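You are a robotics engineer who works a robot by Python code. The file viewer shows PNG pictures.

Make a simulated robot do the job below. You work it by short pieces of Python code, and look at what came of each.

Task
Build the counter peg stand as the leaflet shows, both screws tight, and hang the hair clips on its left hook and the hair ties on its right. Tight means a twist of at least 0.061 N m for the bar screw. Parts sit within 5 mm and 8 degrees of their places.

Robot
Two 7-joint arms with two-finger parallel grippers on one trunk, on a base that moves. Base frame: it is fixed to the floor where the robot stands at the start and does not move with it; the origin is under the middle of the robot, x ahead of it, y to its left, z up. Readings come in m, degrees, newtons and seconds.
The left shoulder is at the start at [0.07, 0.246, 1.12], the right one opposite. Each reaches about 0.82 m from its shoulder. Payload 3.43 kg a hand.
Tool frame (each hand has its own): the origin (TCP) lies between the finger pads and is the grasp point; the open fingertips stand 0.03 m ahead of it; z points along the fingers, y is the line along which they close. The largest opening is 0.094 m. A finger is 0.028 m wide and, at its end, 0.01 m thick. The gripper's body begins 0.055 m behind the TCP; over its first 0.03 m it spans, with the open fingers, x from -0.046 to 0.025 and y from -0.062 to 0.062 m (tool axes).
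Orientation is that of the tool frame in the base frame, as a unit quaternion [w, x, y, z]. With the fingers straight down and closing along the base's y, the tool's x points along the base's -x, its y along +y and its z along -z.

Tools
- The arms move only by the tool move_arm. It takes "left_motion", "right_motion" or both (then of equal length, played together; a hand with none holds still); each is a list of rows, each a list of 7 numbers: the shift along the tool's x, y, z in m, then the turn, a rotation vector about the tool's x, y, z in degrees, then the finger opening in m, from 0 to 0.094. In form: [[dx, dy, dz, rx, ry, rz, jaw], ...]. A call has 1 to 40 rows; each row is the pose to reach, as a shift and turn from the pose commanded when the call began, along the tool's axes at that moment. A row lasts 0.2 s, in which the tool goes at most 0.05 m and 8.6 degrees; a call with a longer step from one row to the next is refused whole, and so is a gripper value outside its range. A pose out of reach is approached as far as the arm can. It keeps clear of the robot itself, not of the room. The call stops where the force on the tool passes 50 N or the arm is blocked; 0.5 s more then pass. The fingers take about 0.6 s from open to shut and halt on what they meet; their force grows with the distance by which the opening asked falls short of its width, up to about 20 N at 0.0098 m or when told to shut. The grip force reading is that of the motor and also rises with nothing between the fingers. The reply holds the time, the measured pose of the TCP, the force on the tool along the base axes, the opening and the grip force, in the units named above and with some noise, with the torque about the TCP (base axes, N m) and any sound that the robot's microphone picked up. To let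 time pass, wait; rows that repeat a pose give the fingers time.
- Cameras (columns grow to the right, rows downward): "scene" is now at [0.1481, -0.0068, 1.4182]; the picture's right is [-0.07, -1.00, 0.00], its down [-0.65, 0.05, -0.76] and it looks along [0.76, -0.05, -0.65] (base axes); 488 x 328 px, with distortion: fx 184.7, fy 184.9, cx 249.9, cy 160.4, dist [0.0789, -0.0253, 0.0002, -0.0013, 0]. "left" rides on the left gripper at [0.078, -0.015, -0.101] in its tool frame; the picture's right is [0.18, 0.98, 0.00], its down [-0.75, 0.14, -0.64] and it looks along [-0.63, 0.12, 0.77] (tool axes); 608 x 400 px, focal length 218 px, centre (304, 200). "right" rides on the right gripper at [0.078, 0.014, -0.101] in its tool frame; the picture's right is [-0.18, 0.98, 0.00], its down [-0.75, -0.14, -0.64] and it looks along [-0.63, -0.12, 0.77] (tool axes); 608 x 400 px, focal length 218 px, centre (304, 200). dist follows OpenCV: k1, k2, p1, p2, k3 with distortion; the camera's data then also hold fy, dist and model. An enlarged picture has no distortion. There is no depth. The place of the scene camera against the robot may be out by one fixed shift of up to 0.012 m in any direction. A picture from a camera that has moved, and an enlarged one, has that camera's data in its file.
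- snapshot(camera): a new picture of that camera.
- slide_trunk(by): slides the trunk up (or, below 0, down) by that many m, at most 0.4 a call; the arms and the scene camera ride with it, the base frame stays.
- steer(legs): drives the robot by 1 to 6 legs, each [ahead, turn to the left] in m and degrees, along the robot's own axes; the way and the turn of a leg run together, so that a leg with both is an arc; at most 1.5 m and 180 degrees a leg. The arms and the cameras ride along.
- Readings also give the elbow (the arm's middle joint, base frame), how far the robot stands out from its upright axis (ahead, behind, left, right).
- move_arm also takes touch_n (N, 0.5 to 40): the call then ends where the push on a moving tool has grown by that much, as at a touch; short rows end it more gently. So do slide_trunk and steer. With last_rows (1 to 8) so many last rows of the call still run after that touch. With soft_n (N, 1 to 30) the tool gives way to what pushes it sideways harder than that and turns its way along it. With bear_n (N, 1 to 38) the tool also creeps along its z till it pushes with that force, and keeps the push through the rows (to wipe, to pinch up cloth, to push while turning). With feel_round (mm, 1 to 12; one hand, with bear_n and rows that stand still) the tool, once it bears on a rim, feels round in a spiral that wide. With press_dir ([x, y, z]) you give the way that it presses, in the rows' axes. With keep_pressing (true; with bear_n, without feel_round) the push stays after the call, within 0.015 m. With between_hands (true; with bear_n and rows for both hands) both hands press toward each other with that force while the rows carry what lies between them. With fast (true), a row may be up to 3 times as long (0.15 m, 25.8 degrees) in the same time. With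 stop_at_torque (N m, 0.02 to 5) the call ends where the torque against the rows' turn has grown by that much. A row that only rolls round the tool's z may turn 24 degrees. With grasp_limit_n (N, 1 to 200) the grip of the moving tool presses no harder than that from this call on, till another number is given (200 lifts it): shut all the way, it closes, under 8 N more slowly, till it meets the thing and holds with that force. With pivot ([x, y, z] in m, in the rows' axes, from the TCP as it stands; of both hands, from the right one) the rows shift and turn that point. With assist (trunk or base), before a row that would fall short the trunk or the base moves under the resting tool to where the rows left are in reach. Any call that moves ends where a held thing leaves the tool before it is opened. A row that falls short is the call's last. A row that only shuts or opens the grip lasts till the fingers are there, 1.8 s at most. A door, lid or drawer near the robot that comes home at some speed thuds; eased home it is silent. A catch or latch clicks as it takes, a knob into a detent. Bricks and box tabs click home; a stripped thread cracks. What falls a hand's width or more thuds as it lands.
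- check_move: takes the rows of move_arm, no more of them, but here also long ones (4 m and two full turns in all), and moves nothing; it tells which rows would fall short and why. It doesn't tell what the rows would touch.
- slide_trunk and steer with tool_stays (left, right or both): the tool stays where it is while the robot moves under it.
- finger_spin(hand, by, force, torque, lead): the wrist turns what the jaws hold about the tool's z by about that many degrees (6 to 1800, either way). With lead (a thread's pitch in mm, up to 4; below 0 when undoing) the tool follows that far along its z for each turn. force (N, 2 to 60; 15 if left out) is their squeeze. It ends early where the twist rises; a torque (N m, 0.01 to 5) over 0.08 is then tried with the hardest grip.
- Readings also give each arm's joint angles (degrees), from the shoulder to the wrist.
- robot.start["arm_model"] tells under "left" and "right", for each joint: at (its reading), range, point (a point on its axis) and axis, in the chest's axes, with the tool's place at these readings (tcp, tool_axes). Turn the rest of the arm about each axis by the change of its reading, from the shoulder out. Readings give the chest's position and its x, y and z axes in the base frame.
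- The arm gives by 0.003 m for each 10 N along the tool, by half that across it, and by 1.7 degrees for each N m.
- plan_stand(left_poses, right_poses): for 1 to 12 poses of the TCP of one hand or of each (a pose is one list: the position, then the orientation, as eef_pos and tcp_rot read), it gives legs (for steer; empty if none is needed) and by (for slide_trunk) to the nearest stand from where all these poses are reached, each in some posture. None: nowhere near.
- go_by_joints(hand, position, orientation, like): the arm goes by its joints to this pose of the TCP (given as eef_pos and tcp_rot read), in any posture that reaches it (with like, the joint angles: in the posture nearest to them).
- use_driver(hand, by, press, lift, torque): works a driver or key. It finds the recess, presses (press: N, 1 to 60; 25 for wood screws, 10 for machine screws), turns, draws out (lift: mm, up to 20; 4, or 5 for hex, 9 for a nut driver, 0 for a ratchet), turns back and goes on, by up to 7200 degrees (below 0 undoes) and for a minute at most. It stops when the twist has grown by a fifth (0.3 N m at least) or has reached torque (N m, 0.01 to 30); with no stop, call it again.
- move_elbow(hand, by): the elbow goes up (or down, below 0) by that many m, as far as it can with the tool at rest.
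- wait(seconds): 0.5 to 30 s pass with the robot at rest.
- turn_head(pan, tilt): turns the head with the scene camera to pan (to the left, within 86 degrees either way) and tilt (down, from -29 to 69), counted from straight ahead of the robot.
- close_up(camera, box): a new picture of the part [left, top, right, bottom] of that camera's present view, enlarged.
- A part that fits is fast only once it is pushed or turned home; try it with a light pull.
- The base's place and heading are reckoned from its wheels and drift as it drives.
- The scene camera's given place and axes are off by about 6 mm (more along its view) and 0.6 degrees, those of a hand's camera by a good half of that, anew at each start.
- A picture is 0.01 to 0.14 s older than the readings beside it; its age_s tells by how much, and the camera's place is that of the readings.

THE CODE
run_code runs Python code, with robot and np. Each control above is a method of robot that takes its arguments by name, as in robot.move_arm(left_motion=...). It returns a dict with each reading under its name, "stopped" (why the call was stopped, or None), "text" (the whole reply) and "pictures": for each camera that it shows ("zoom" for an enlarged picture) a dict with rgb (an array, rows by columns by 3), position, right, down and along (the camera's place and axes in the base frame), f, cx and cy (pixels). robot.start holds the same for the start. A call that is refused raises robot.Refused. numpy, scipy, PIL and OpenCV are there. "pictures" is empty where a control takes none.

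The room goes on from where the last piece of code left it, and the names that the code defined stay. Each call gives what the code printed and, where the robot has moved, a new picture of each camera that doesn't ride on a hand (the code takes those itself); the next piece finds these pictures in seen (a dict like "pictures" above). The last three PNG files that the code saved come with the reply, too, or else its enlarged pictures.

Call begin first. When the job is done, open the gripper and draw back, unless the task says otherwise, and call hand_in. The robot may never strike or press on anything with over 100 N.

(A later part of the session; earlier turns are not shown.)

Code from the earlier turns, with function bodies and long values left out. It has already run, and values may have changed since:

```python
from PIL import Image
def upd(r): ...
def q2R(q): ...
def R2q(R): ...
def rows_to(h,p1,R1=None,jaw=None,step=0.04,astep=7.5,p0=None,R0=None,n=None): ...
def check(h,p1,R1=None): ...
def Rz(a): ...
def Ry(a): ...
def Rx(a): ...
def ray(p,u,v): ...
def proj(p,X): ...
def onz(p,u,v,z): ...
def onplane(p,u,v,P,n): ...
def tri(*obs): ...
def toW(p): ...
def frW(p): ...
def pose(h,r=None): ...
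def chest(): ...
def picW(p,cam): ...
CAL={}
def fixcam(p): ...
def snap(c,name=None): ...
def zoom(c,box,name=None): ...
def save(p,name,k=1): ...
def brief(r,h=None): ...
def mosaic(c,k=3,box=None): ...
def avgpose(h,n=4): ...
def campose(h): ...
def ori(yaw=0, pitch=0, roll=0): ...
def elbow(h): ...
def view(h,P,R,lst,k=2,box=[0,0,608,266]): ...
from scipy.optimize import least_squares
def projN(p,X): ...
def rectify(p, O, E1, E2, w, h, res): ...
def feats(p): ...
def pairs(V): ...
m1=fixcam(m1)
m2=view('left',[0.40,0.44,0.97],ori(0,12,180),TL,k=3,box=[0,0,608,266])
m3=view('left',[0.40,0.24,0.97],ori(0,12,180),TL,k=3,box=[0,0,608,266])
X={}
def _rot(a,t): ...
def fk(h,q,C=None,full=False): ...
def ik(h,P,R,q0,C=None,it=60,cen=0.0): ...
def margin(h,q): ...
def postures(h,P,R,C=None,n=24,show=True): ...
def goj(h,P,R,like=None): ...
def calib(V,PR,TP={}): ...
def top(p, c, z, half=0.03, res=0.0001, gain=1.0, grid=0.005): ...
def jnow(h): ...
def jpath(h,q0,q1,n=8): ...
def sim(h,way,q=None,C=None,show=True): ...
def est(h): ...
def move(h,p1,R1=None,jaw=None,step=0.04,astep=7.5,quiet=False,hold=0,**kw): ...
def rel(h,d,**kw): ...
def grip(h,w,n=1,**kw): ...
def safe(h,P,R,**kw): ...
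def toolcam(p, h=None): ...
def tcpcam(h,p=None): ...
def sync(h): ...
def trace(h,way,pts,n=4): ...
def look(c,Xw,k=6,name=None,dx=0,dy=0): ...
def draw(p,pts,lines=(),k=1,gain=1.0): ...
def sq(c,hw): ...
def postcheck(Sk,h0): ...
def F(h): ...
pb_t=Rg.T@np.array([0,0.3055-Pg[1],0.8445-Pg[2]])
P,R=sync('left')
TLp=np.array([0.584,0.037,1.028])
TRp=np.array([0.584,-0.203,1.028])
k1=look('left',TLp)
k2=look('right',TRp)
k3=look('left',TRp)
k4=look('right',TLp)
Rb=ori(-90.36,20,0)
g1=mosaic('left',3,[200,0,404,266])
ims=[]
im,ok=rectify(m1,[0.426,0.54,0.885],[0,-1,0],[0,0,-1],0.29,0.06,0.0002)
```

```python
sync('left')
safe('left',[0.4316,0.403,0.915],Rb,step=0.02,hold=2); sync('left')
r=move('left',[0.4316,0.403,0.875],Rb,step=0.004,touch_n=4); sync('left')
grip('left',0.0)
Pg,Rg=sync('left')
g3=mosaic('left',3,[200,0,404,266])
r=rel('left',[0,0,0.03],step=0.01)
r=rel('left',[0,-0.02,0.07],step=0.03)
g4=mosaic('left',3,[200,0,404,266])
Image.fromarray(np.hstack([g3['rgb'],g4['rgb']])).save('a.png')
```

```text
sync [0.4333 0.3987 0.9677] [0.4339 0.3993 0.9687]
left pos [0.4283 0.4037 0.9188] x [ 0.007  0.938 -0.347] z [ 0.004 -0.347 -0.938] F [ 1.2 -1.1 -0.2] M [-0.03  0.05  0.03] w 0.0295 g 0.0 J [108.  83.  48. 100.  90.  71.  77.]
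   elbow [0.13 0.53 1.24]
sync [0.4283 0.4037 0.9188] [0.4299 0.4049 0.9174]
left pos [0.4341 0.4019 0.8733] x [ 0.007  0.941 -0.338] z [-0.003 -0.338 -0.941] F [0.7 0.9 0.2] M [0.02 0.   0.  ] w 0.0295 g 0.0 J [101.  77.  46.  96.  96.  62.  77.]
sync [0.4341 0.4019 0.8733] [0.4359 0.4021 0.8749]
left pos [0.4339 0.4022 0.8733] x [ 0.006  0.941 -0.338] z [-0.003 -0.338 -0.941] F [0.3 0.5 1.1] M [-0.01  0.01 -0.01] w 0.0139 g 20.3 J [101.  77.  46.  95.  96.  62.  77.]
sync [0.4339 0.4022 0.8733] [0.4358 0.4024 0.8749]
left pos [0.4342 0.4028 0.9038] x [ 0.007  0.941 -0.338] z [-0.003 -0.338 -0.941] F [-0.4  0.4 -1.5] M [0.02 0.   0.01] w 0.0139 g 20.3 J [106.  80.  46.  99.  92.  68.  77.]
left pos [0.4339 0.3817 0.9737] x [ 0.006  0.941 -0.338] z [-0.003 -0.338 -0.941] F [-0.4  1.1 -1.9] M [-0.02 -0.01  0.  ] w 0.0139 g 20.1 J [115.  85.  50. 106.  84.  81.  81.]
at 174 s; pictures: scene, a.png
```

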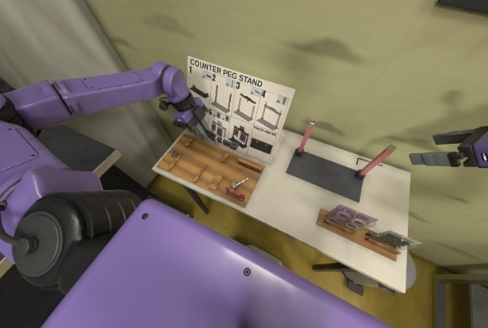

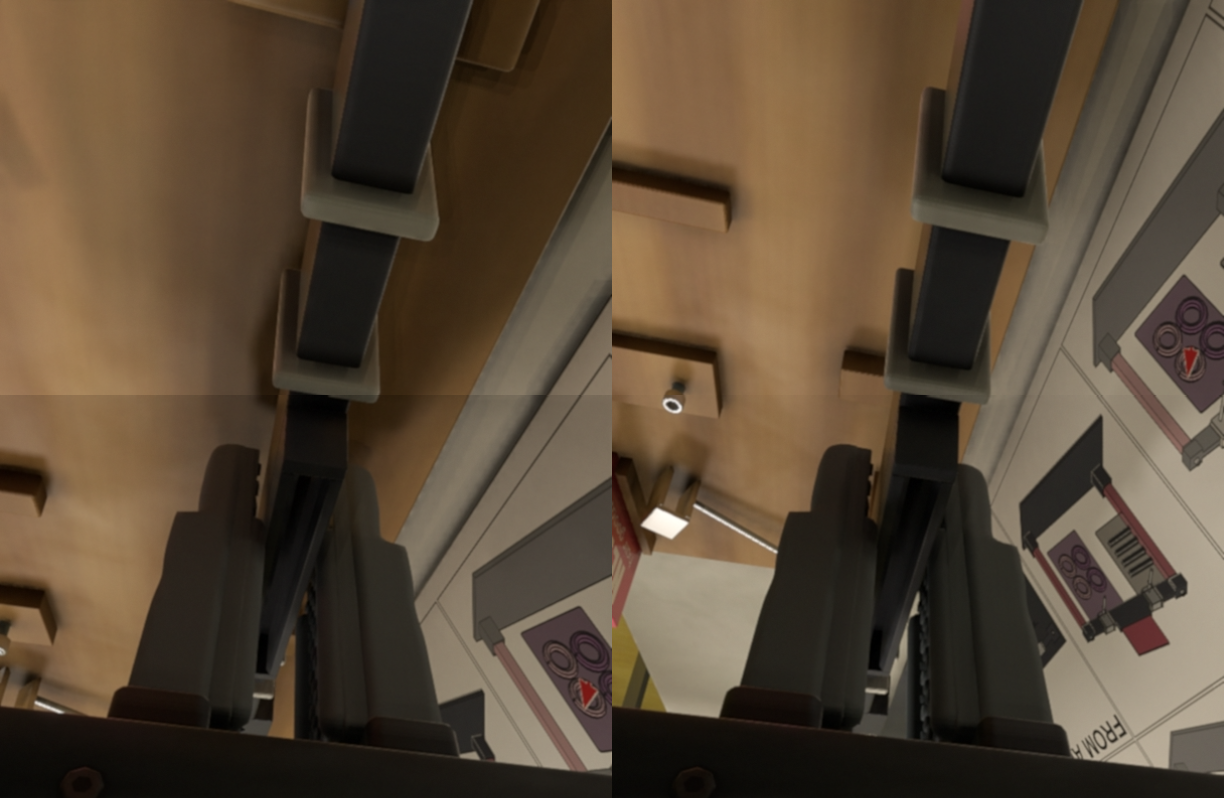

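```python
hL_t=Rg.T@(np.array([0.4324,0.5169,0.8628])-Pg); hR_t=Rg.T@(np.array([0.4308,0.2778,0.8628])-Pg); print(hL_t,hR_t)
hL_t[1]=0;hR_t[1]=0
bc_t=(hL_t+hR_t)/2; ax_t=(hL_t-hR_t)/np.linalg.norm(hL_t-hR_t); tilt=np.degrees(np.arctan2(-ax_t[2],ax_t[0])); print(tilt)
TLp=np.array([0.5843,0.0370,1.0285]); TRp=np.array([0.5833,-0.2022,1.0285])
Rb=ori(-90.24,tilt,0); TC=(TLp+TRp)/2
safe('right',[0.52,-0.33,1.08],ori(60,50,180))
safe('right',[0.50,-0.31,1.02],ori(50,80,180))
safe('left',[0.44,0.22,1.10],Rb)
safe('left',[0.50,-0.03,1.11],Rb)
safe('left',TC+[0,0,0.05]-Rb@bc_t,Rb,hold=2); P,R=sync('left')
a=look('right',P+R@hR_t+[0,0,-0.025],k=3); b=look('right',P+R@hL_t+[0,0,-0.025],k=5)
pts=sq(P+R@hR_t,0.012)+sq(P+R@hL_t,0.012)+sq(TLp,0.008)+sq(TRp,0.008)
Image.fromarray(draw(a,pts,k=2,gain=1.5)).save('a.png'); Image.fromarray(draw(b,pts,k=2,gain=1.5)).save('b.png')
```

```text
[ 0.1116 -0.0031 -0.0281] [-0.1134 -0.0032  0.0528]
19.769047165010097
right pos [ 0.5191 -0.3274  1.0797] x [0.322 0.557 0.766] z [ 0.391  0.658 -0.643] F [ 0.1  0.3 -0.1] M [ 0.01  0.01 -0.01] w 0.0943 g 0.0 J [ 93.  86.  81. 105. 114.  58. -74.]
   elbow [ 0.12 -0.53  1.24]
right pos [ 0.5087 -0.3151  1.0365] x [0.185 0.258 0.948] z [ 0.574  0.755 -0.317] F [ 0.4 -0.6  0.1] M [-0.03  0.02 -0.05] w 0.0943 g 0.0 J [  83.   90.   73.  108.  164.   36. -112.]
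  > right hand out of reach, approached as far as the arm can: row 4 (row 4: joint 5 at its end (1 is at the shoulder); short by 0.006 m and 3.0 degrees)
   elbow [ 0.1  -0.53  1.23]
left pos [0.4396 0.2227 1.1   ] x [ 0.004  0.94  -0.34 ] z [-0.003 -0.34  -0.94 ] F [-0.8  0.3 -1.9] M [0.01 0.01 0.01] w 0.0139 g 19.7 J [124.  68.  60. 118.  91.  85. 108.]
   elbow [0.19 0.51 1.3 ]
left pos [ 0.5001 -0.0304  1.1106] x [ 0.004  0.94  -0.34 ] z [-0.003 -0.34  -0.94 ] F [ 0.1  0.5 -1.9] M [-0.01 -0.01 -0.02] w 0.0139 g 20.2 J [110.  21.  73.  91.  97.  75. 131.]
   elbow [0.34 0.32 1.33]
left pos [ 0.5841 -0.0804  1.0891] x [ 0.004  0.94  -0.34 ] z [-0.003 -0.34  -0.94 ] F [-0.2 -0.2 -1.7] M [-0.02 -0.    0.  ] w 0.0139 g 19.5 J [103.   2.  73.  56. 100.  81. 115.]
   elbow [0.36 0.23 1.29]
sync [ 0.5841 -0.0804  1.0891] [ 0.5849 -0.08    1.0903]
at 182 s; pictures: scene, a.png, b.png
```

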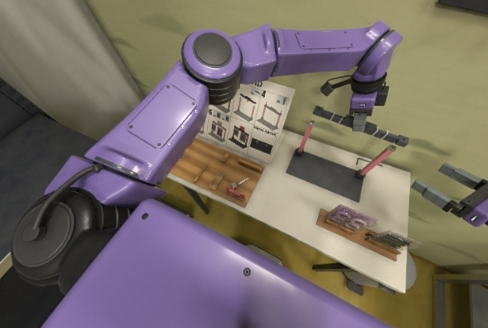

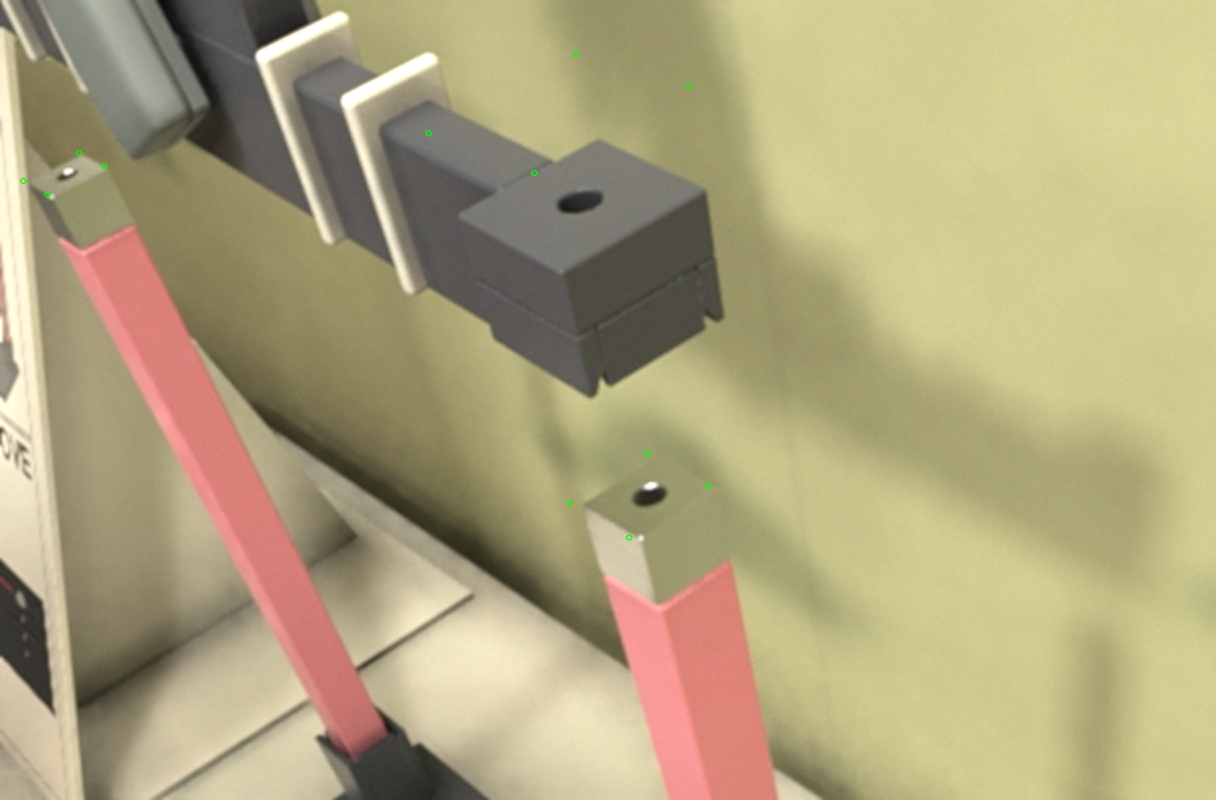

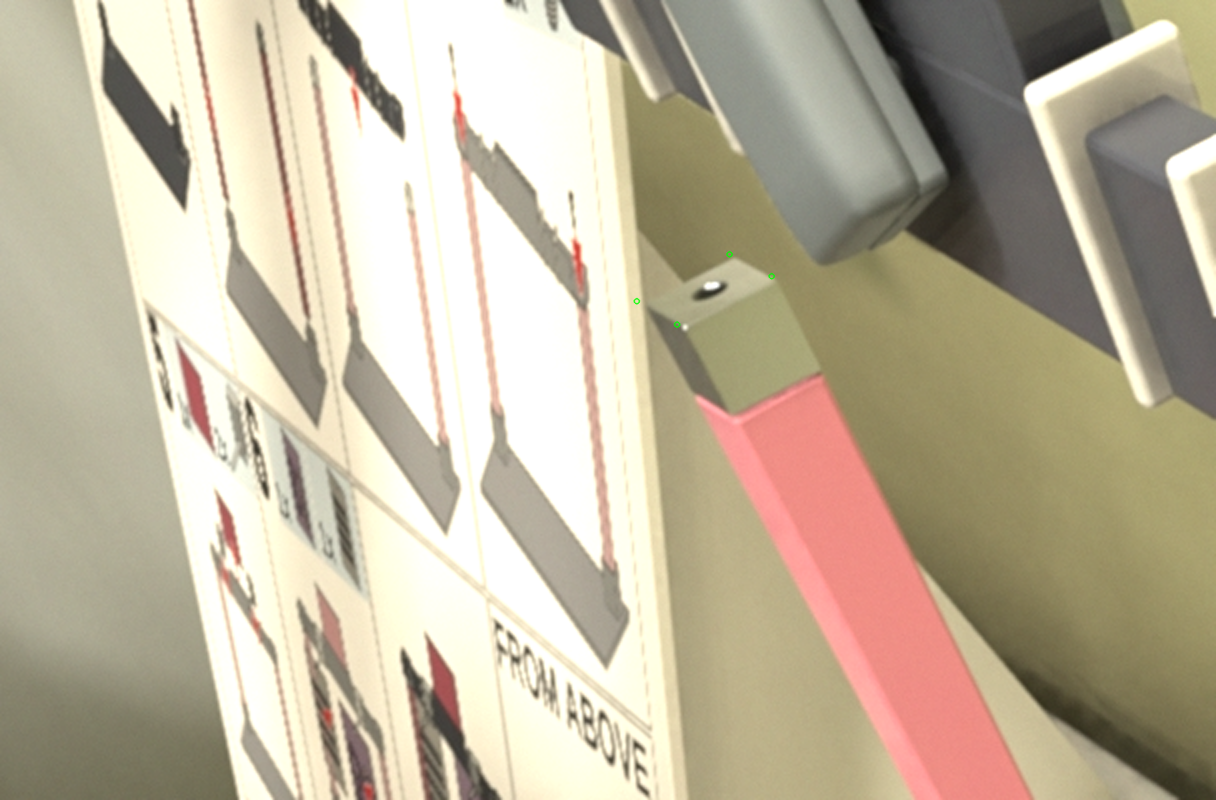

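```python
g5=mosaic('left',3,[200,0,404,266])
Image.fromarray(np.hstack([g4['rgb'],g5['rgb']])).save('a.png')
c=look('scene',TC+[0,0,0.05],k=4); Image.fromarray(draw(c,pts,k=2,gain=1.3)).save('b.png')
```

```text
at 182 s; pictures: a.png, b.png
```

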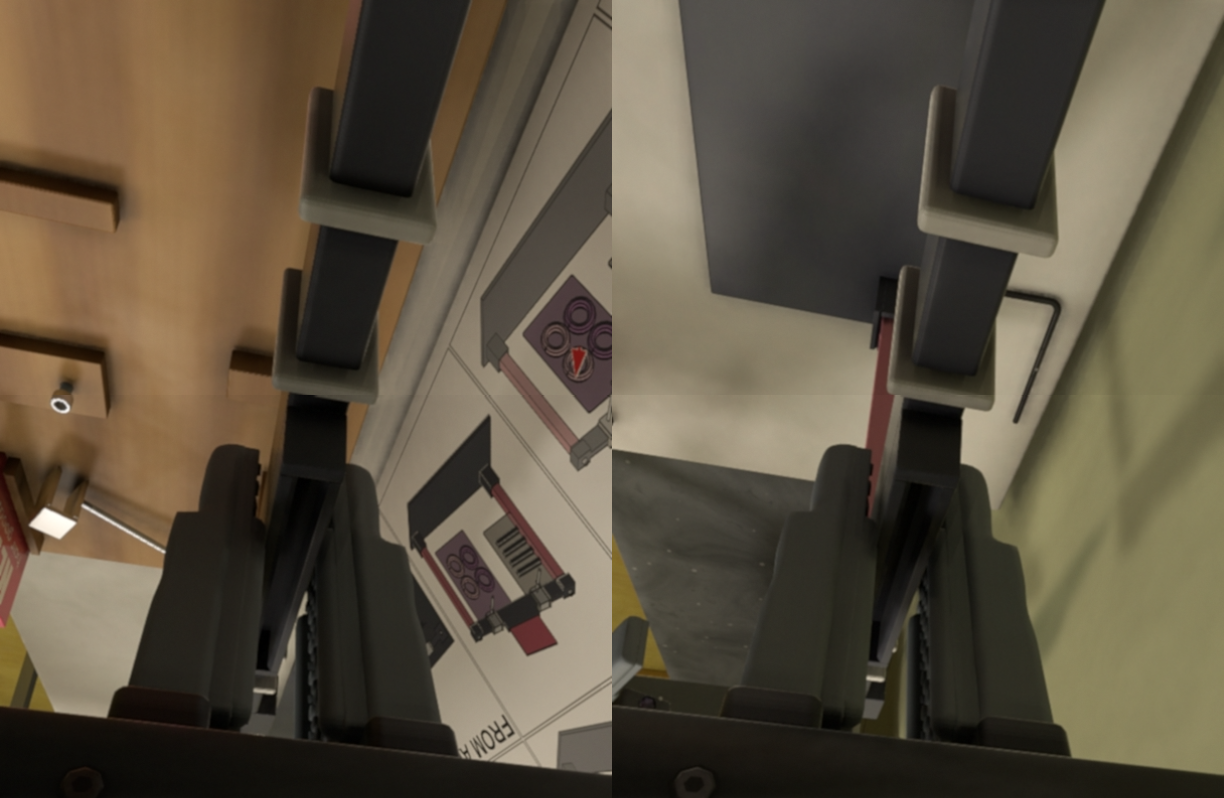

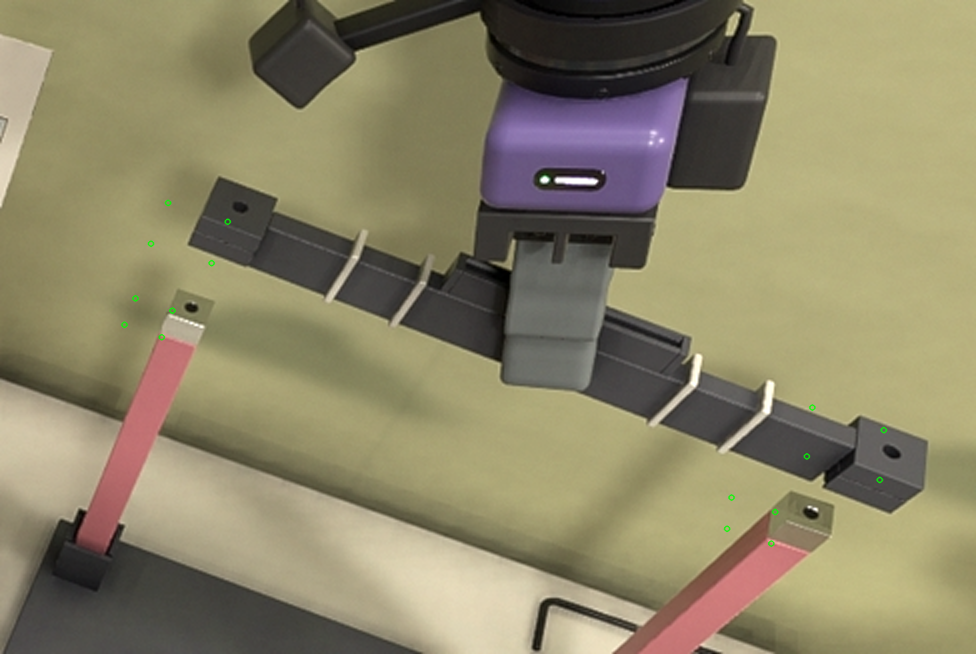

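```python
a0=a
upd(robot.wait(seconds=3))
a1=look('right',P+R@hR_t+[0,0,-0.025],k=3)
c1=c
c2=look('scene',[0.34,0.22,0.85],k=5); c3=look('scene',[0.55,-0.09,0.83],k=3)
Image.fromarray(draw(a1,pts,k=2,gain=1.5)).save('a.png')
Image.fromarray(draw(c2,[],k=2,gain=1.3)).save('b.png');Image.fromarray(draw(c3,[],k=2,gain=1.3)).save('c.png')
```

```text
at 185 s; pictures: scene, a.png, b.png, c.png
```

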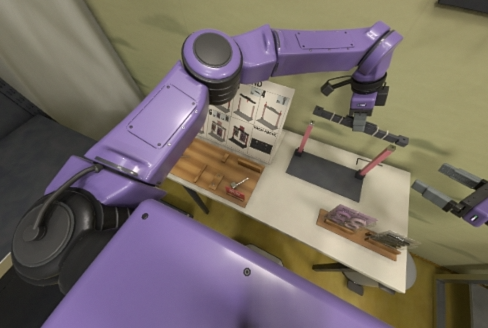

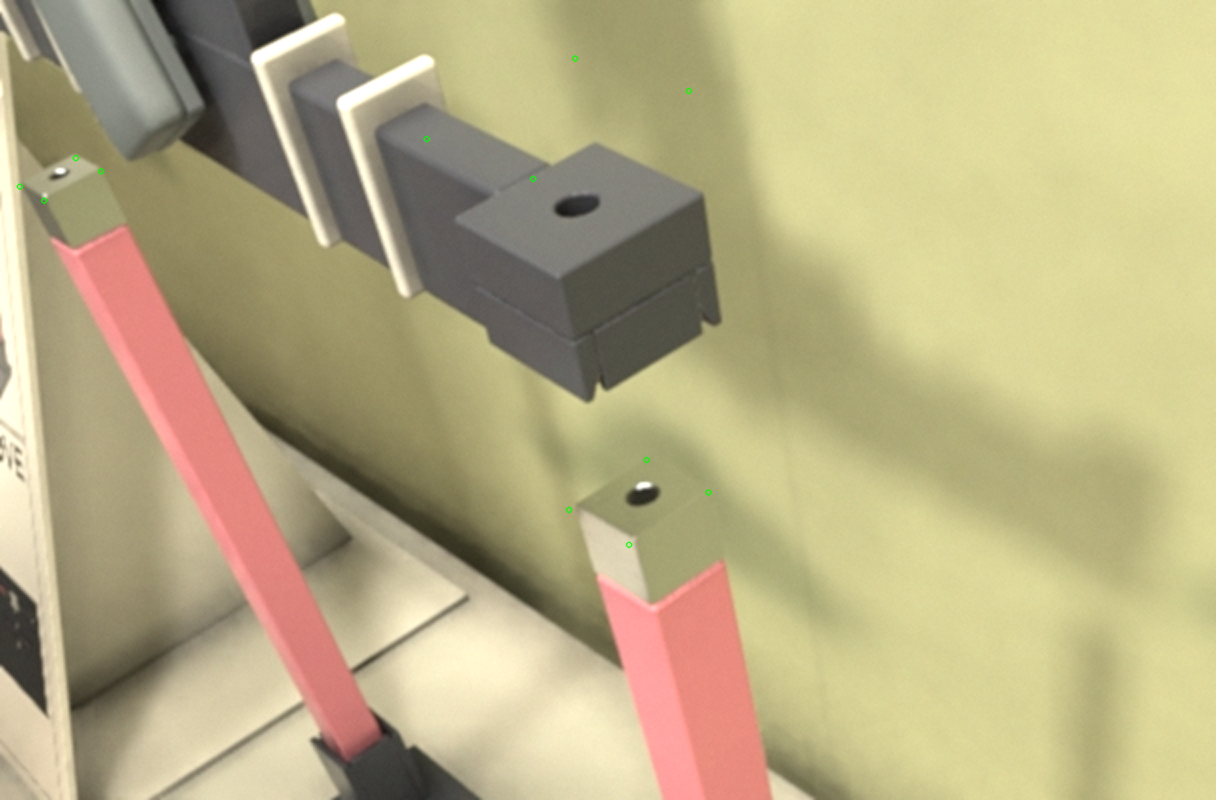

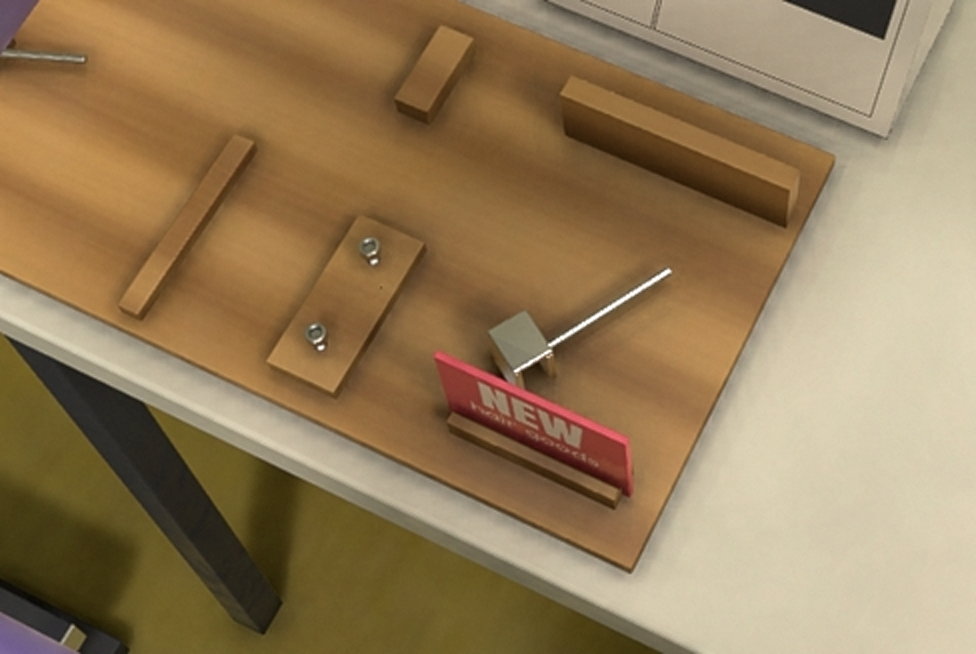

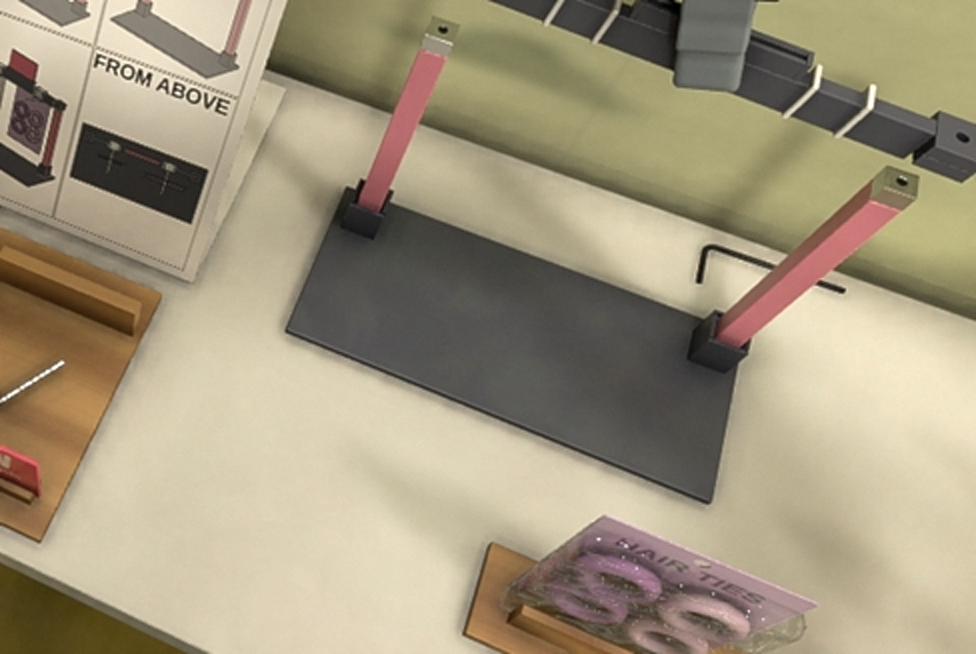

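```python
obs=[(c2,370,245,X['scrF']),(c2,316,333,X['scrN']),(c2,670,271,X['hook1tip']),(c2,85,59,X['hook2tip']),(c2,437,354,X['signTL']),(c2,627,438,X['signTR']),(c2,835,155,X['trayBR']),
(c3,286,329,[0.4801,0.0575,0.827]),(c3,711,499,[0.4788,-0.2220,0.827]),(c3,443,30,TLp),(c3,901,181,TRp),(c3,699,282,[0.6402,-0.1902,0.8235]),(c1,192,308,TLp),(c1,811,512,TRp)]
def fs(x):
    CAL['scene']=x*1e-3; rs=[]
    for p,u,v,Xw in obs:
        fixcam(p); rs.append((proj(p,Xw)-[u/2,v/2])/p['f']*0.65/0.0008)
    return np.r_[np.concatenate(rs),x[:3]/9,x[3:]/11]
s=least_squares(fs,np.zeros(6)); print(s.x,np.round(fs(s.x)[:-6].reshape(-1,2)*0.8,1))
hR,res=tri((c1,891/2,452/2),(a1,577/2,205/2)); print('hR',hR,res)
print('postR',tri((c1,811/2,512/2),(a1,643/2,493/2)),'postL',tri((c1,192/2,308/2),(a1,59/2,173/2)))
print('hL on x',onplane(c1,240/2,207/2,[0.585,0,0],np.array([1.,0,0])), 'pred',P+R@hL_t,P+R@hR_t)
o,d=ray(c1,240/2,207/2)
for t in np.arange(0.60,0.66,0.005): print(o+d*t,np.linalg.norm(o+d*t-hR))
```

```text
[-13.5102   4.5348  10.2242   2.751   -1.4446  -2.25  ] [[ 0.5  1.4]
 [ 0.7  1. ]
 [-0.8 -0.6]
 [ 0.3  0.2]
 [ 0.3 -1.3]
 [ 0.4  0.1]
 [-1.2 -1.1]
 [-0.3  0. ]
 [ 0.2  1.8]
 [ 0.3 -0.7]
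 [ 0.1  0.2]
 [ 0.2 -1.1]
 [-0.1 -0.4]
 [-0.6  0.5]]
hR [ 0.5835 -0.2049  1.0689] [0.3 0.3]
postR (array([ 0.5841, -0.2025,  1.0291]), array([0.4, 0.4])) postL (array([0.5842, 0.0368, 1.0292]), array([0.7, 0.7]))
hL on x [0.585  0.0351 1.0844] pred [0.5851 0.0344 1.0782] [ 0.5838 -0.2047  1.0786]
[0.5652 0.0355 1.1018] 0.2433597048997375
[0.569  0.0354 1.0985] 0.24259610763825293
[0.5727 0.0354 1.0952] 0.2419334555483683
[0.5765 0.0353 1.0919] 0.24137258002084205
[0.5802 0.0352 1.0886] 0.24091419189881963
[0.584  0.0351 1.0853] 0.24055887705633475
[0.5878 0.035  1.082 ] 0.24030709270212622
[0.5915 0.0349 1.0787] 0.24015916446242846
[0.5953 0.0348 1.0754] 0.24011528428576814
[0.599  0.0347 1.0721] 0.2401755092010398
[0.6028 0.0347 1.0688] 0.24033976094754328
[0.6065 0.0346 1.0655] 0.2406078264825684
[0.6103 0.0345 1.0622] 0.2409793593588655
at 185 s; pictures: none, as the robot has not moved
```

```python
P,R=est('left')
hR_t=R.T@(np.array([0.5833,-0.2049,1.0689])-P); hL_t=R.T@(np.array([0.585,0.0346,1.0844])-P)
bc_t=(hL_t+hR_t)/2; ax_t=(hL_t-hR_t)/np.linalg.norm(hL_t-hR_t); tilt=np.degrees(np.arctan2(-ax_t[2],ax_t[0])); print(tilt,ax_t)
TLp=np.array([0.5842,0.0370,1.029]); TRp=np.array([0.5837,-0.2025,1.029]); TC=(TLp+TRp)/2
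Rb=ori(-90.0,tilt,0); print(Rb@ax_t)
safe('left',TC+[0,0,0.045]-Rb@bc_t,Rb,astep=1.5,hold=1)
safe('left',TC+[0,0,0.027]-Rb@bc_t,Rb,step=0.005,hold=1); P,R=sync('left')
def barcheck():
    P,R=est('left')
    a=look('right',TRp+[0,0,0.012],k=4); b=look('right',TLp+[0,0,0.012],k=6); c=look('scene',TRp+[0,0,0.01],k=6); d=look('scene',TLp+[0,0,0.01],k=6)
    pts=sq(P+R@hR_t,0.012)+sq(P+R@hL_t,0.012)+sq(TLp,0.008)+sq(TRp,0.008)
    Image.fromarray(np.hstack([draw(b,pts,gain=1.5),draw(a,pts,gain=1.5)])).save('a.png'); Image.fromarray(np.hstack([draw(d,pts,k=1.5,gain=1.5),draw(c,pts,k=1.5,gain=1.5)])).save('b.png')
    return a,b,c,d
a,b,c,d=barcheck()
```

```text
23.58319960660901 [ 0.9165  0.0019 -0.4001]
[ 0.0019  1.     -0.    ]
left pos [ 0.584  -0.0755  1.0881] x [-0.004  0.918 -0.397] z [-0.001 -0.397 -0.918] F [-0.2  0.2 -1.6] M [ 0.   -0.03 -0.02] w 0.0139 g 19.9 J [102.   5.  75.  60. 101.  78. 116.]
   elbow [0.36 0.24 1.29]
left pos [ 0.5857 -0.0746  1.0699] x [-0.004  0.918 -0.396] z [-0.003 -0.396 -0.918] F [ 0.2 -0.4 -1.5] M [0. 0. 0.] w 0.0138 g 20.2 J [100.   6.  74.  60. 100.  76. 117.]
   elbow [0.36 0.25 1.28]
sync [ 0.5857 -0.0746  1.0699] [ 0.5855 -0.0754  1.0707]
at 187 s; pictures: scene, a.png, b.png
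```

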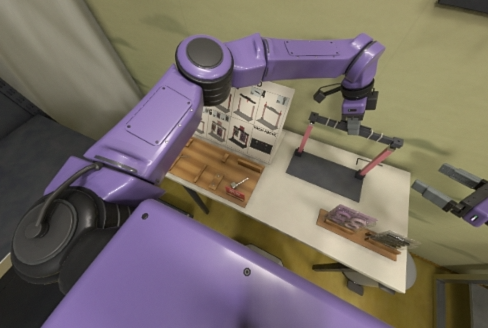

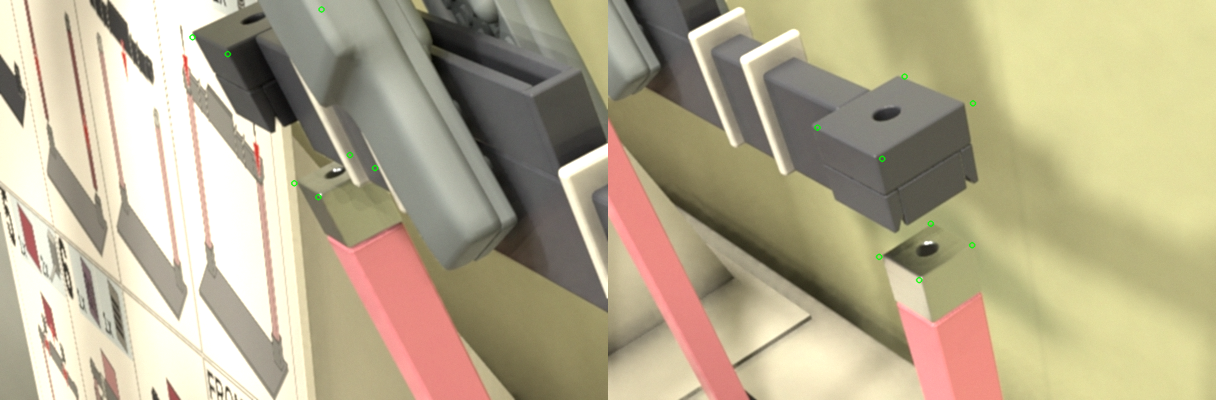

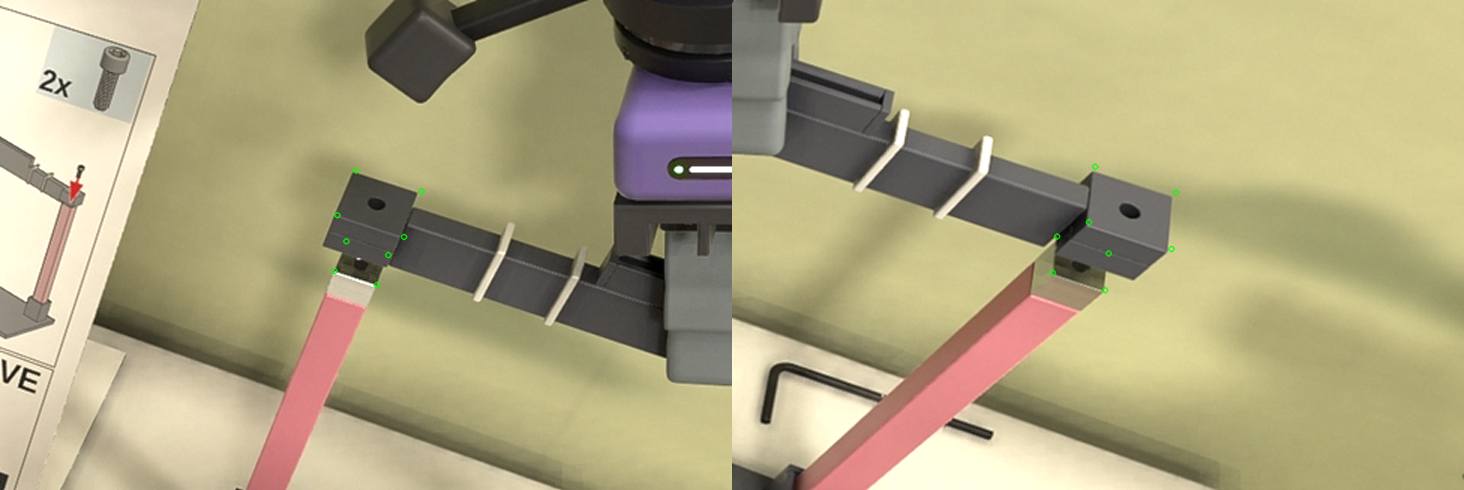

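```python
hR=tri((a,278,114),(c,397/1.5,211/1.5)); pR=tri((a,319,249),(c,348/1.5,265/1.5))
hL=tri((b,255,16),(d,376/1.5,204/1.5)); pL=tri((b,336,173),(d,360/1.5,265/1.5))
print(hR,pR,hL,pL); print(hR[0]-pR[0],hL[0]-pL[0])
```

```text
(array([ 0.5837, -0.1999,  1.0572]), array([0.5, 0.5])) (array([ 0.5838, -0.2026,  1.0288]), array([0.6, 0.6])) (array([0.5853, 0.0403, 1.0584]), array([0.9, 0.9])) (array([0.5844, 0.0372, 1.0287]), array([0.8, 0.8]))
[-0.0001  0.0027  0.0284] [0.0009 0.0031 0.0297]
at 187 s; pictures: none, as the robot has not moved
```

```python
rel('left',[-0.0004,-0.0029,-0.005],step=0.002,hold=1); sync('left')
a,b,c,d=barcheck()
```

```text
left pos [ 0.5821 -0.0784  1.0648] x [-0.004  0.918 -0.397] z [-0.001 -0.397 -0.918] F [-0.5 -0.7 -1.4] M [-0.02 -0.   -0.01] w 0.0138 g 20.3 J [ 99.   5.  74.  60. 100.  75. 117.]
sync [ 0.5821 -0.0784  1.0648] [ 0.5834 -0.079   1.0653]
at 188 s; pictures: scene, a.png, b.png
```

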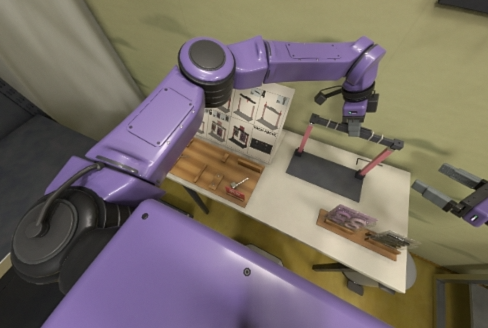

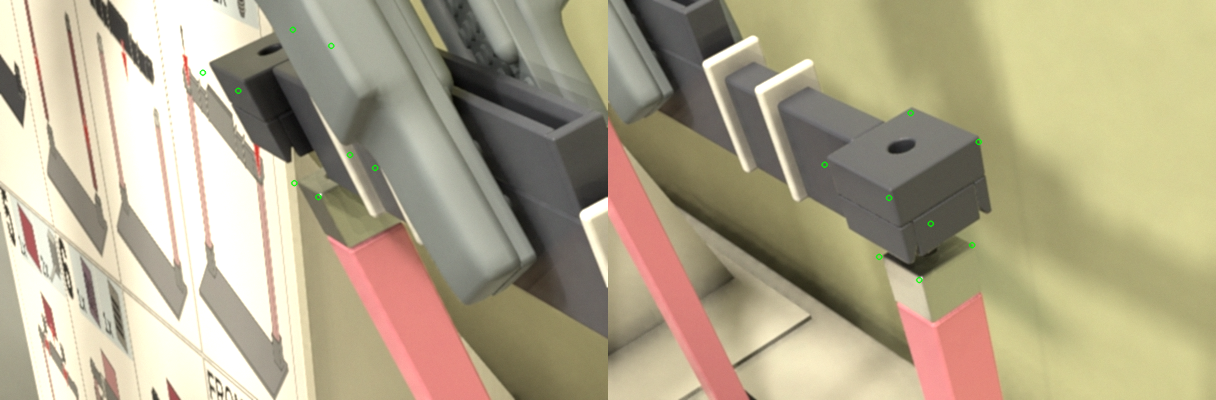

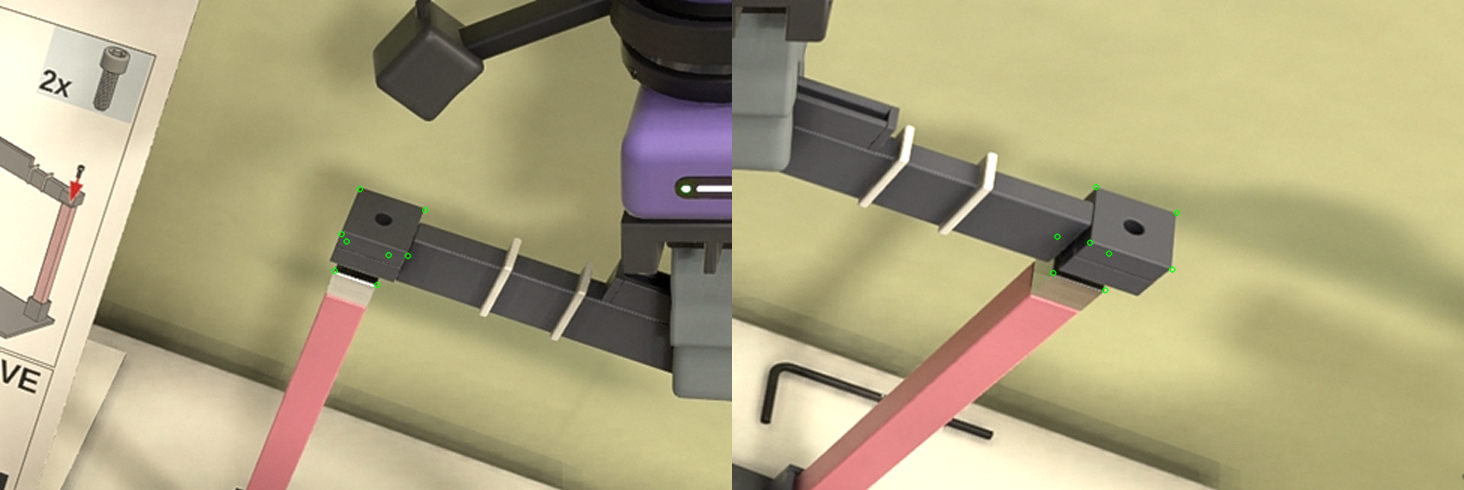

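```python
hR=tri((a,293,147),(c,402/1.5,227/1.5)); hL=tri((b,270,48),(d,384/1.5,219/1.5))
eR,eL=hR[0]-pR[0],hL[0]-pL[0]; print(eR,eL)
e=(eR+eL)/2
rel('left',[-e[0],-e[1],0],hold=1)
r=rel('left',[0,0,-0.018],step=0.001,touch_n=5); sync('left')
a,b,c,d=barcheck()
```

```text
[-0.001  -0.0017  0.0235] [-0.0004 -0.0014  0.0251]
left pos [ 0.5845 -0.0765  1.0644] x [-0.004  0.918 -0.396] z [-0.003 -0.396 -0.918] F [-0.   0.1 -2.2] M [-0.01  0.01  0.  ] w 0.0138 g 19.9 J [ 99.   5.  74.  60. 100.  75. 117.]
left pos [ 0.5838 -0.0777  1.0482] x [-0.003  0.919 -0.395] z [ 0.    -0.395 -0.919] F [-0.  -0.6  1.9] M [ 0.03 -0.06  0.  ] w 0.0138 g 19.4 J [ 98.   5.  74.  60. 100.  74. 117.]
sync [ 0.5838 -0.0777  1.0482] [ 0.5839 -0.0777  1.0497]
at 193 s; pictures: scene, a.png, b.png
```

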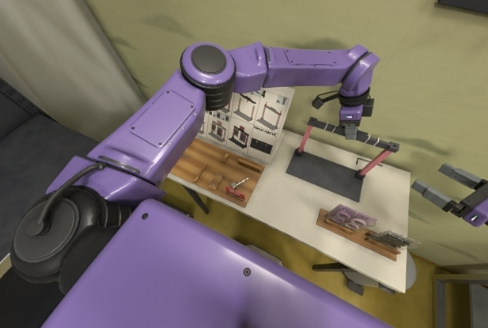

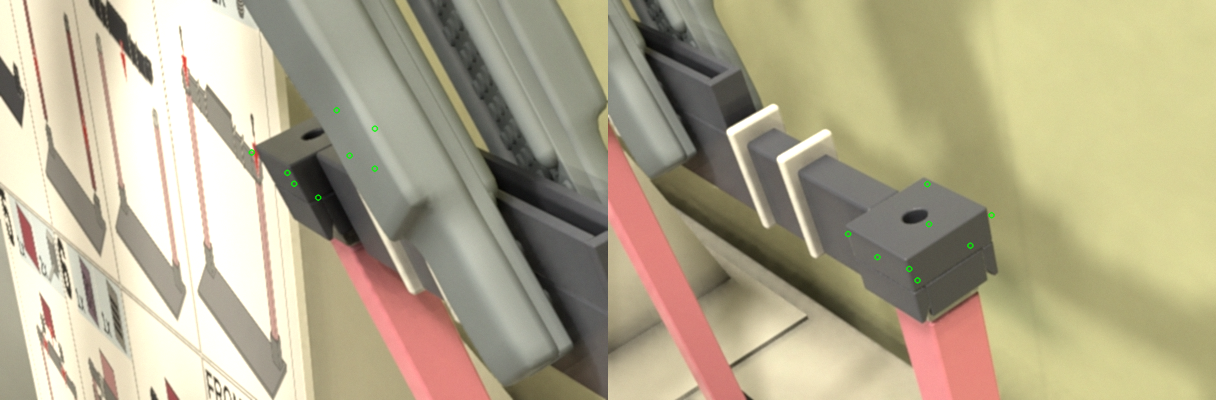

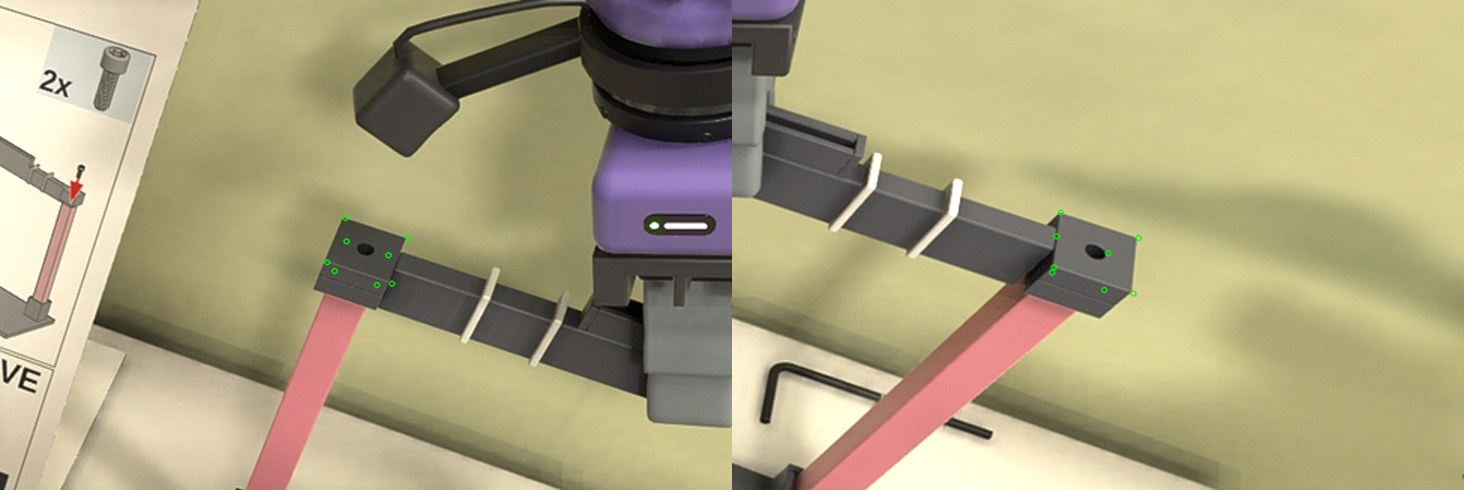

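```python
r=rel('left',[0,0,-0.007],step=0.001,touch_n=12); sync('left')
r=rel('left',[0,0,0.005],step=0.002)
grip('left',0.035); sync('left')
P,R=est('left')
r=rel('left',-0.06*R[:,2],step=0.02)
safe('left',[0.53,0.02,1.13],Rb)
a,b,c,d=barcheck()
```

```text
left pos [ 0.5829 -0.077   1.0463] x [ 0.     0.918 -0.396] z [ 0.004 -0.396 -0.918] F [ 0.  -1.1 12.9] M [ 0.11  0.02 -0.08] w 0.0139 g 20.4 J [ 97.   5.  74.  60. 100.  74. 117.]
sync [ 0.5829 -0.077   1.0463] [ 0.5841 -0.0775  1.047 ]
left pos [ 0.5831 -0.0788  1.0468] x [ 0.     0.918 -0.396] z [ 0.004 -0.396 -0.918] F [-0.2  0.3  2.3] M [ 0.02  0.03 -0.03] w 0.0139 g 20.1 J [ 98.   5.  74.  60. 100.  73. 117.]
left pos [ 0.5834 -0.0791  1.0468] x [ 0.     0.918 -0.396] z [ 0.004 -0.396 -0.918] F [ 0.2 -0.2 -0.2] M [-0.    0.03  0.  ] w 0.035 g 0.0 J [ 98.   5.  74.  60. 100.  73. 117.]
sync [ 0.5834 -0.0791  1.0468] [ 0.5837 -0.0781  1.0462]
left pos [ 0.5836 -0.0553  1.0981] x [ 0.     0.918 -0.396] z [ 0.004 -0.396 -0.918] F [ 0.6  1.2 -0.2] M [-0.    0.01  0.  ] w 0.035 g 0.1 J [103.   9.  75.  64. 100.  78. 116.]
left pos [0.5285 0.0196 1.1277] x [ 0.003  0.915 -0.403] z [ 0.008 -0.403 -0.915] F [ 0.3 -0.5 -1.1] M [ 0.02 -0.01  0.  ] w 0.035 g 0.1 J [110.  29.  75.  89.  99.  77. 122.]
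   elbow [0.33 0.36 1.32]
at 199 s; pictures: scene, a.png, b.png
```

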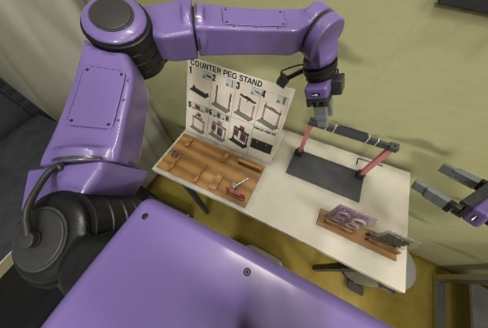

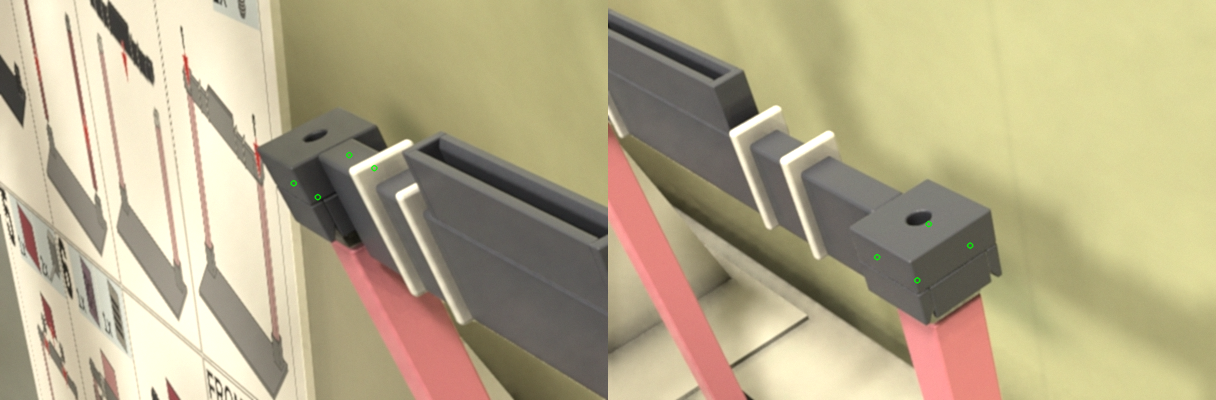

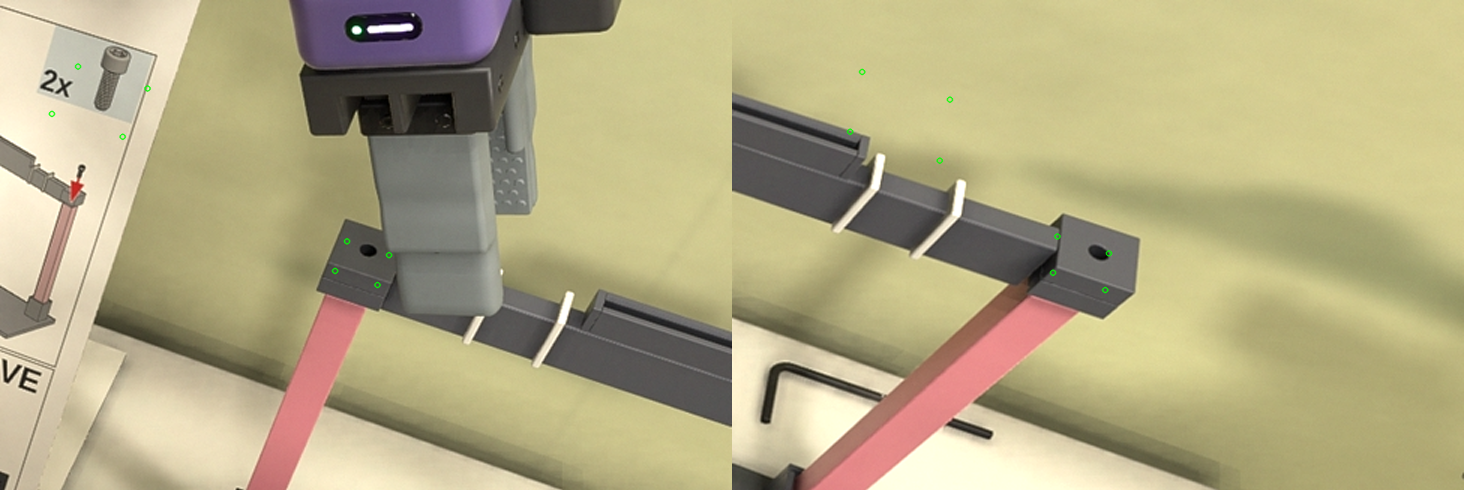

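```python
HR,_=tri((a,310,217),(c,366/1.5,253/1.5)); HL,_=tri((b,315,135),(d,368/1.5,250/1.5)); print(HR,HL)
for zc in [1.20,1.08]:
    C=(np.array([0,0,zc]),np.eye(3)); print('== chest',zc)
    for h,nm,P,R in [('right','scr',[0.346,0.288,0.868],ori(0,0,0)),('right','scr',[0.346,0.288,0.868],ori(90,0,0)),('right','scr',[0.346,0.288,0.868],ori(180,0,0)),('right','hole',[0.584,-0.203,1.07],ori(0,0,0)),('right','hole',[0.584,-0.203,1.07],ori(180,0,0)),('left','hole',[0.584,0.037,1.07],ori(0,0,0)),('left','hole',[0.584,0.037,1.07],ori(-90,0,0))]:
        print(h,nm,np.round(R[:,0])); postures(h,P,R,C,n=10)
```

```text
[ 0.5836 -0.2033  1.0367] [0.5843 0.0369 1.0368]
== chest 1.2
right scr [-1.  0.  0.]
right scr [-0. -1.  0.]
right scr [ 1. -0.  0.]
right hole [-1.  0.  0.]
   [129.  24.  38.  79. -22. -83.  54.] m 41 elbow [ 0.3  -0.35  1.35]
   [ 118.   33.   58.   79.   87.   96. -172.] m 0 elbow [ 0.3  -0.38  1.31]
   [139.   4.  11.  79. 148.  72. 172.] m 0 elbow [ 0.28 -0.26  1.4 ]
right hole [ 1. -0.  0.]
   [ 116.   34.   61.   79.  -37.  -98. -112.] m 54 elbow [ 0.31 -0.39  1.3 ]
   [118.  33.  58.  79.  87.  96.   8.] m 52 elbow [ 0.3  -0.38  1.31]
left hole [-1.  0.  0.]
   [117.   7.  56.  65. -24. -92.  73.] m 30 elbow [0.34 0.26 1.32]
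   [ 111.   10.   66.   65.   87.   99. -161.] m 11 elbow [0.34 0.27 1.29]
left hole [-0.  1.  0.]
   [110.  10.  68.  65.  85.  99. 109.] m 33 elbow [0.35 0.27 1.29]
   [118.   6.  54.  65. -23. -91. -18.] m 29 elbow [0.33 0.25 1.32]
== chest 1.08
right scr [-1.  0.  0.]
right scr [-0. -1.  0.]
right scr [ 1. -0.  0.]
right hole [-1.  0.  0.]
   [ 135.   23.   44.   70.  -11. -104.   60.] m 35 elbow [ 0.28 -0.34  1.26]
   [142.  15.  29.  70. 121.  97. 171.] m 1 elbow [ 0.27 -0.31  1.29]
right hole [ 1. -0.  0.]
   [ 127.   29.   60.   70.  -19. -113. -110.] m 43 elbow [ 0.29 -0.36  1.23]
   [128.  28.  58.  70.  88. 112.  -4.] m 42 elbow [ 0.29 -0.36  1.23]
left hole [-1.  0.  0.]
   [ 126.    3.   57.   54.   -8. -110.   76.] m 26 elbow [0.31 0.24 1.24]
left hole [-0.  1.  0.]
   [121.   5.  66.  54.  88. 115.  95.] m 28 elbow [0.32 0.25 1.22]
   [ 127.    2.   55.   54.   -7. -109.  -15.] m 25 elbow [0.31 0.23 1.24]
at 199 s; pictures: none, as the robot has not moved
```

```python
Rs=ori(0,0,180)
safe('right',[0.50,-0.33,1.10],ori(50,50,180))
safe('left',[0.42,0.20,1.10],ori(0,0,135),jaw=0.02)
safe('left',[0.346,0.288,0.97],Rs)
safe('left',[0.346,0.288,0.90],Rs,step=0.02,hold=2); sync('left')
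k1=look('left',X['scrF'],k=6); k2=look('left',X['scrF'],k=3)
Image.fromarray(draw(k1,[X['scrF'],X['scrN']],k=2)).save('a.png'); save(k2,'b.png')
```

```text
right pos [ 0.4957 -0.3306  1.1035] x [0.417 0.491 0.765] z [ 0.494  0.584 -0.644] F [-0.5 -0.6 -0.6] M [-0.01 -0.01 -0.01] w 0.0943 g 0.1 J [ 91.  94.  87. 115. 105.  54. -56.]
   elbow [ 0.08 -0.54  1.24]
left pos [0.4227 0.2021 1.0997] x [ 0.705  0.709 -0.01 ] z [-0.008 -0.006 -1.   ] F [0.2 0.8 0.3] M [ 0.01 -0.01  0.  ] w 0.0201 g 0.1 J [129.  55.  57. 121.  80.  95.  75.]
   elbow [0.23 0.47 1.34]
left pos [0.3464 0.2918 0.9713] x [ 1.    -0.007 -0.   ] z [-0.     0.002 -1.   ] F [ 0.3 -0.5  0.3] M [0.01 0.01 0.  ] w 0.0201 g 0.0 J [130.  81.  33. 136.  55.  88.  28.]
   elbow [0.13 0.53 1.26]
left pos [0.3435 0.286  0.8986] x [ 1.     0.005 -0.002] z [-0.002  0.004 -1.   ] F [-1.7  0.6  0.3] M [-0.03  0.03 -0.02] w 0.0201 g 0.1 J [116.  72.  32. 131.  54.  71.  40.]
   elbow [0.18 0.52 1.26]
sync [0.3435 0.286  0.8986] [0.3445 0.287  0.9001]
at 205 s; pictures: scene, a.png, b.png
```

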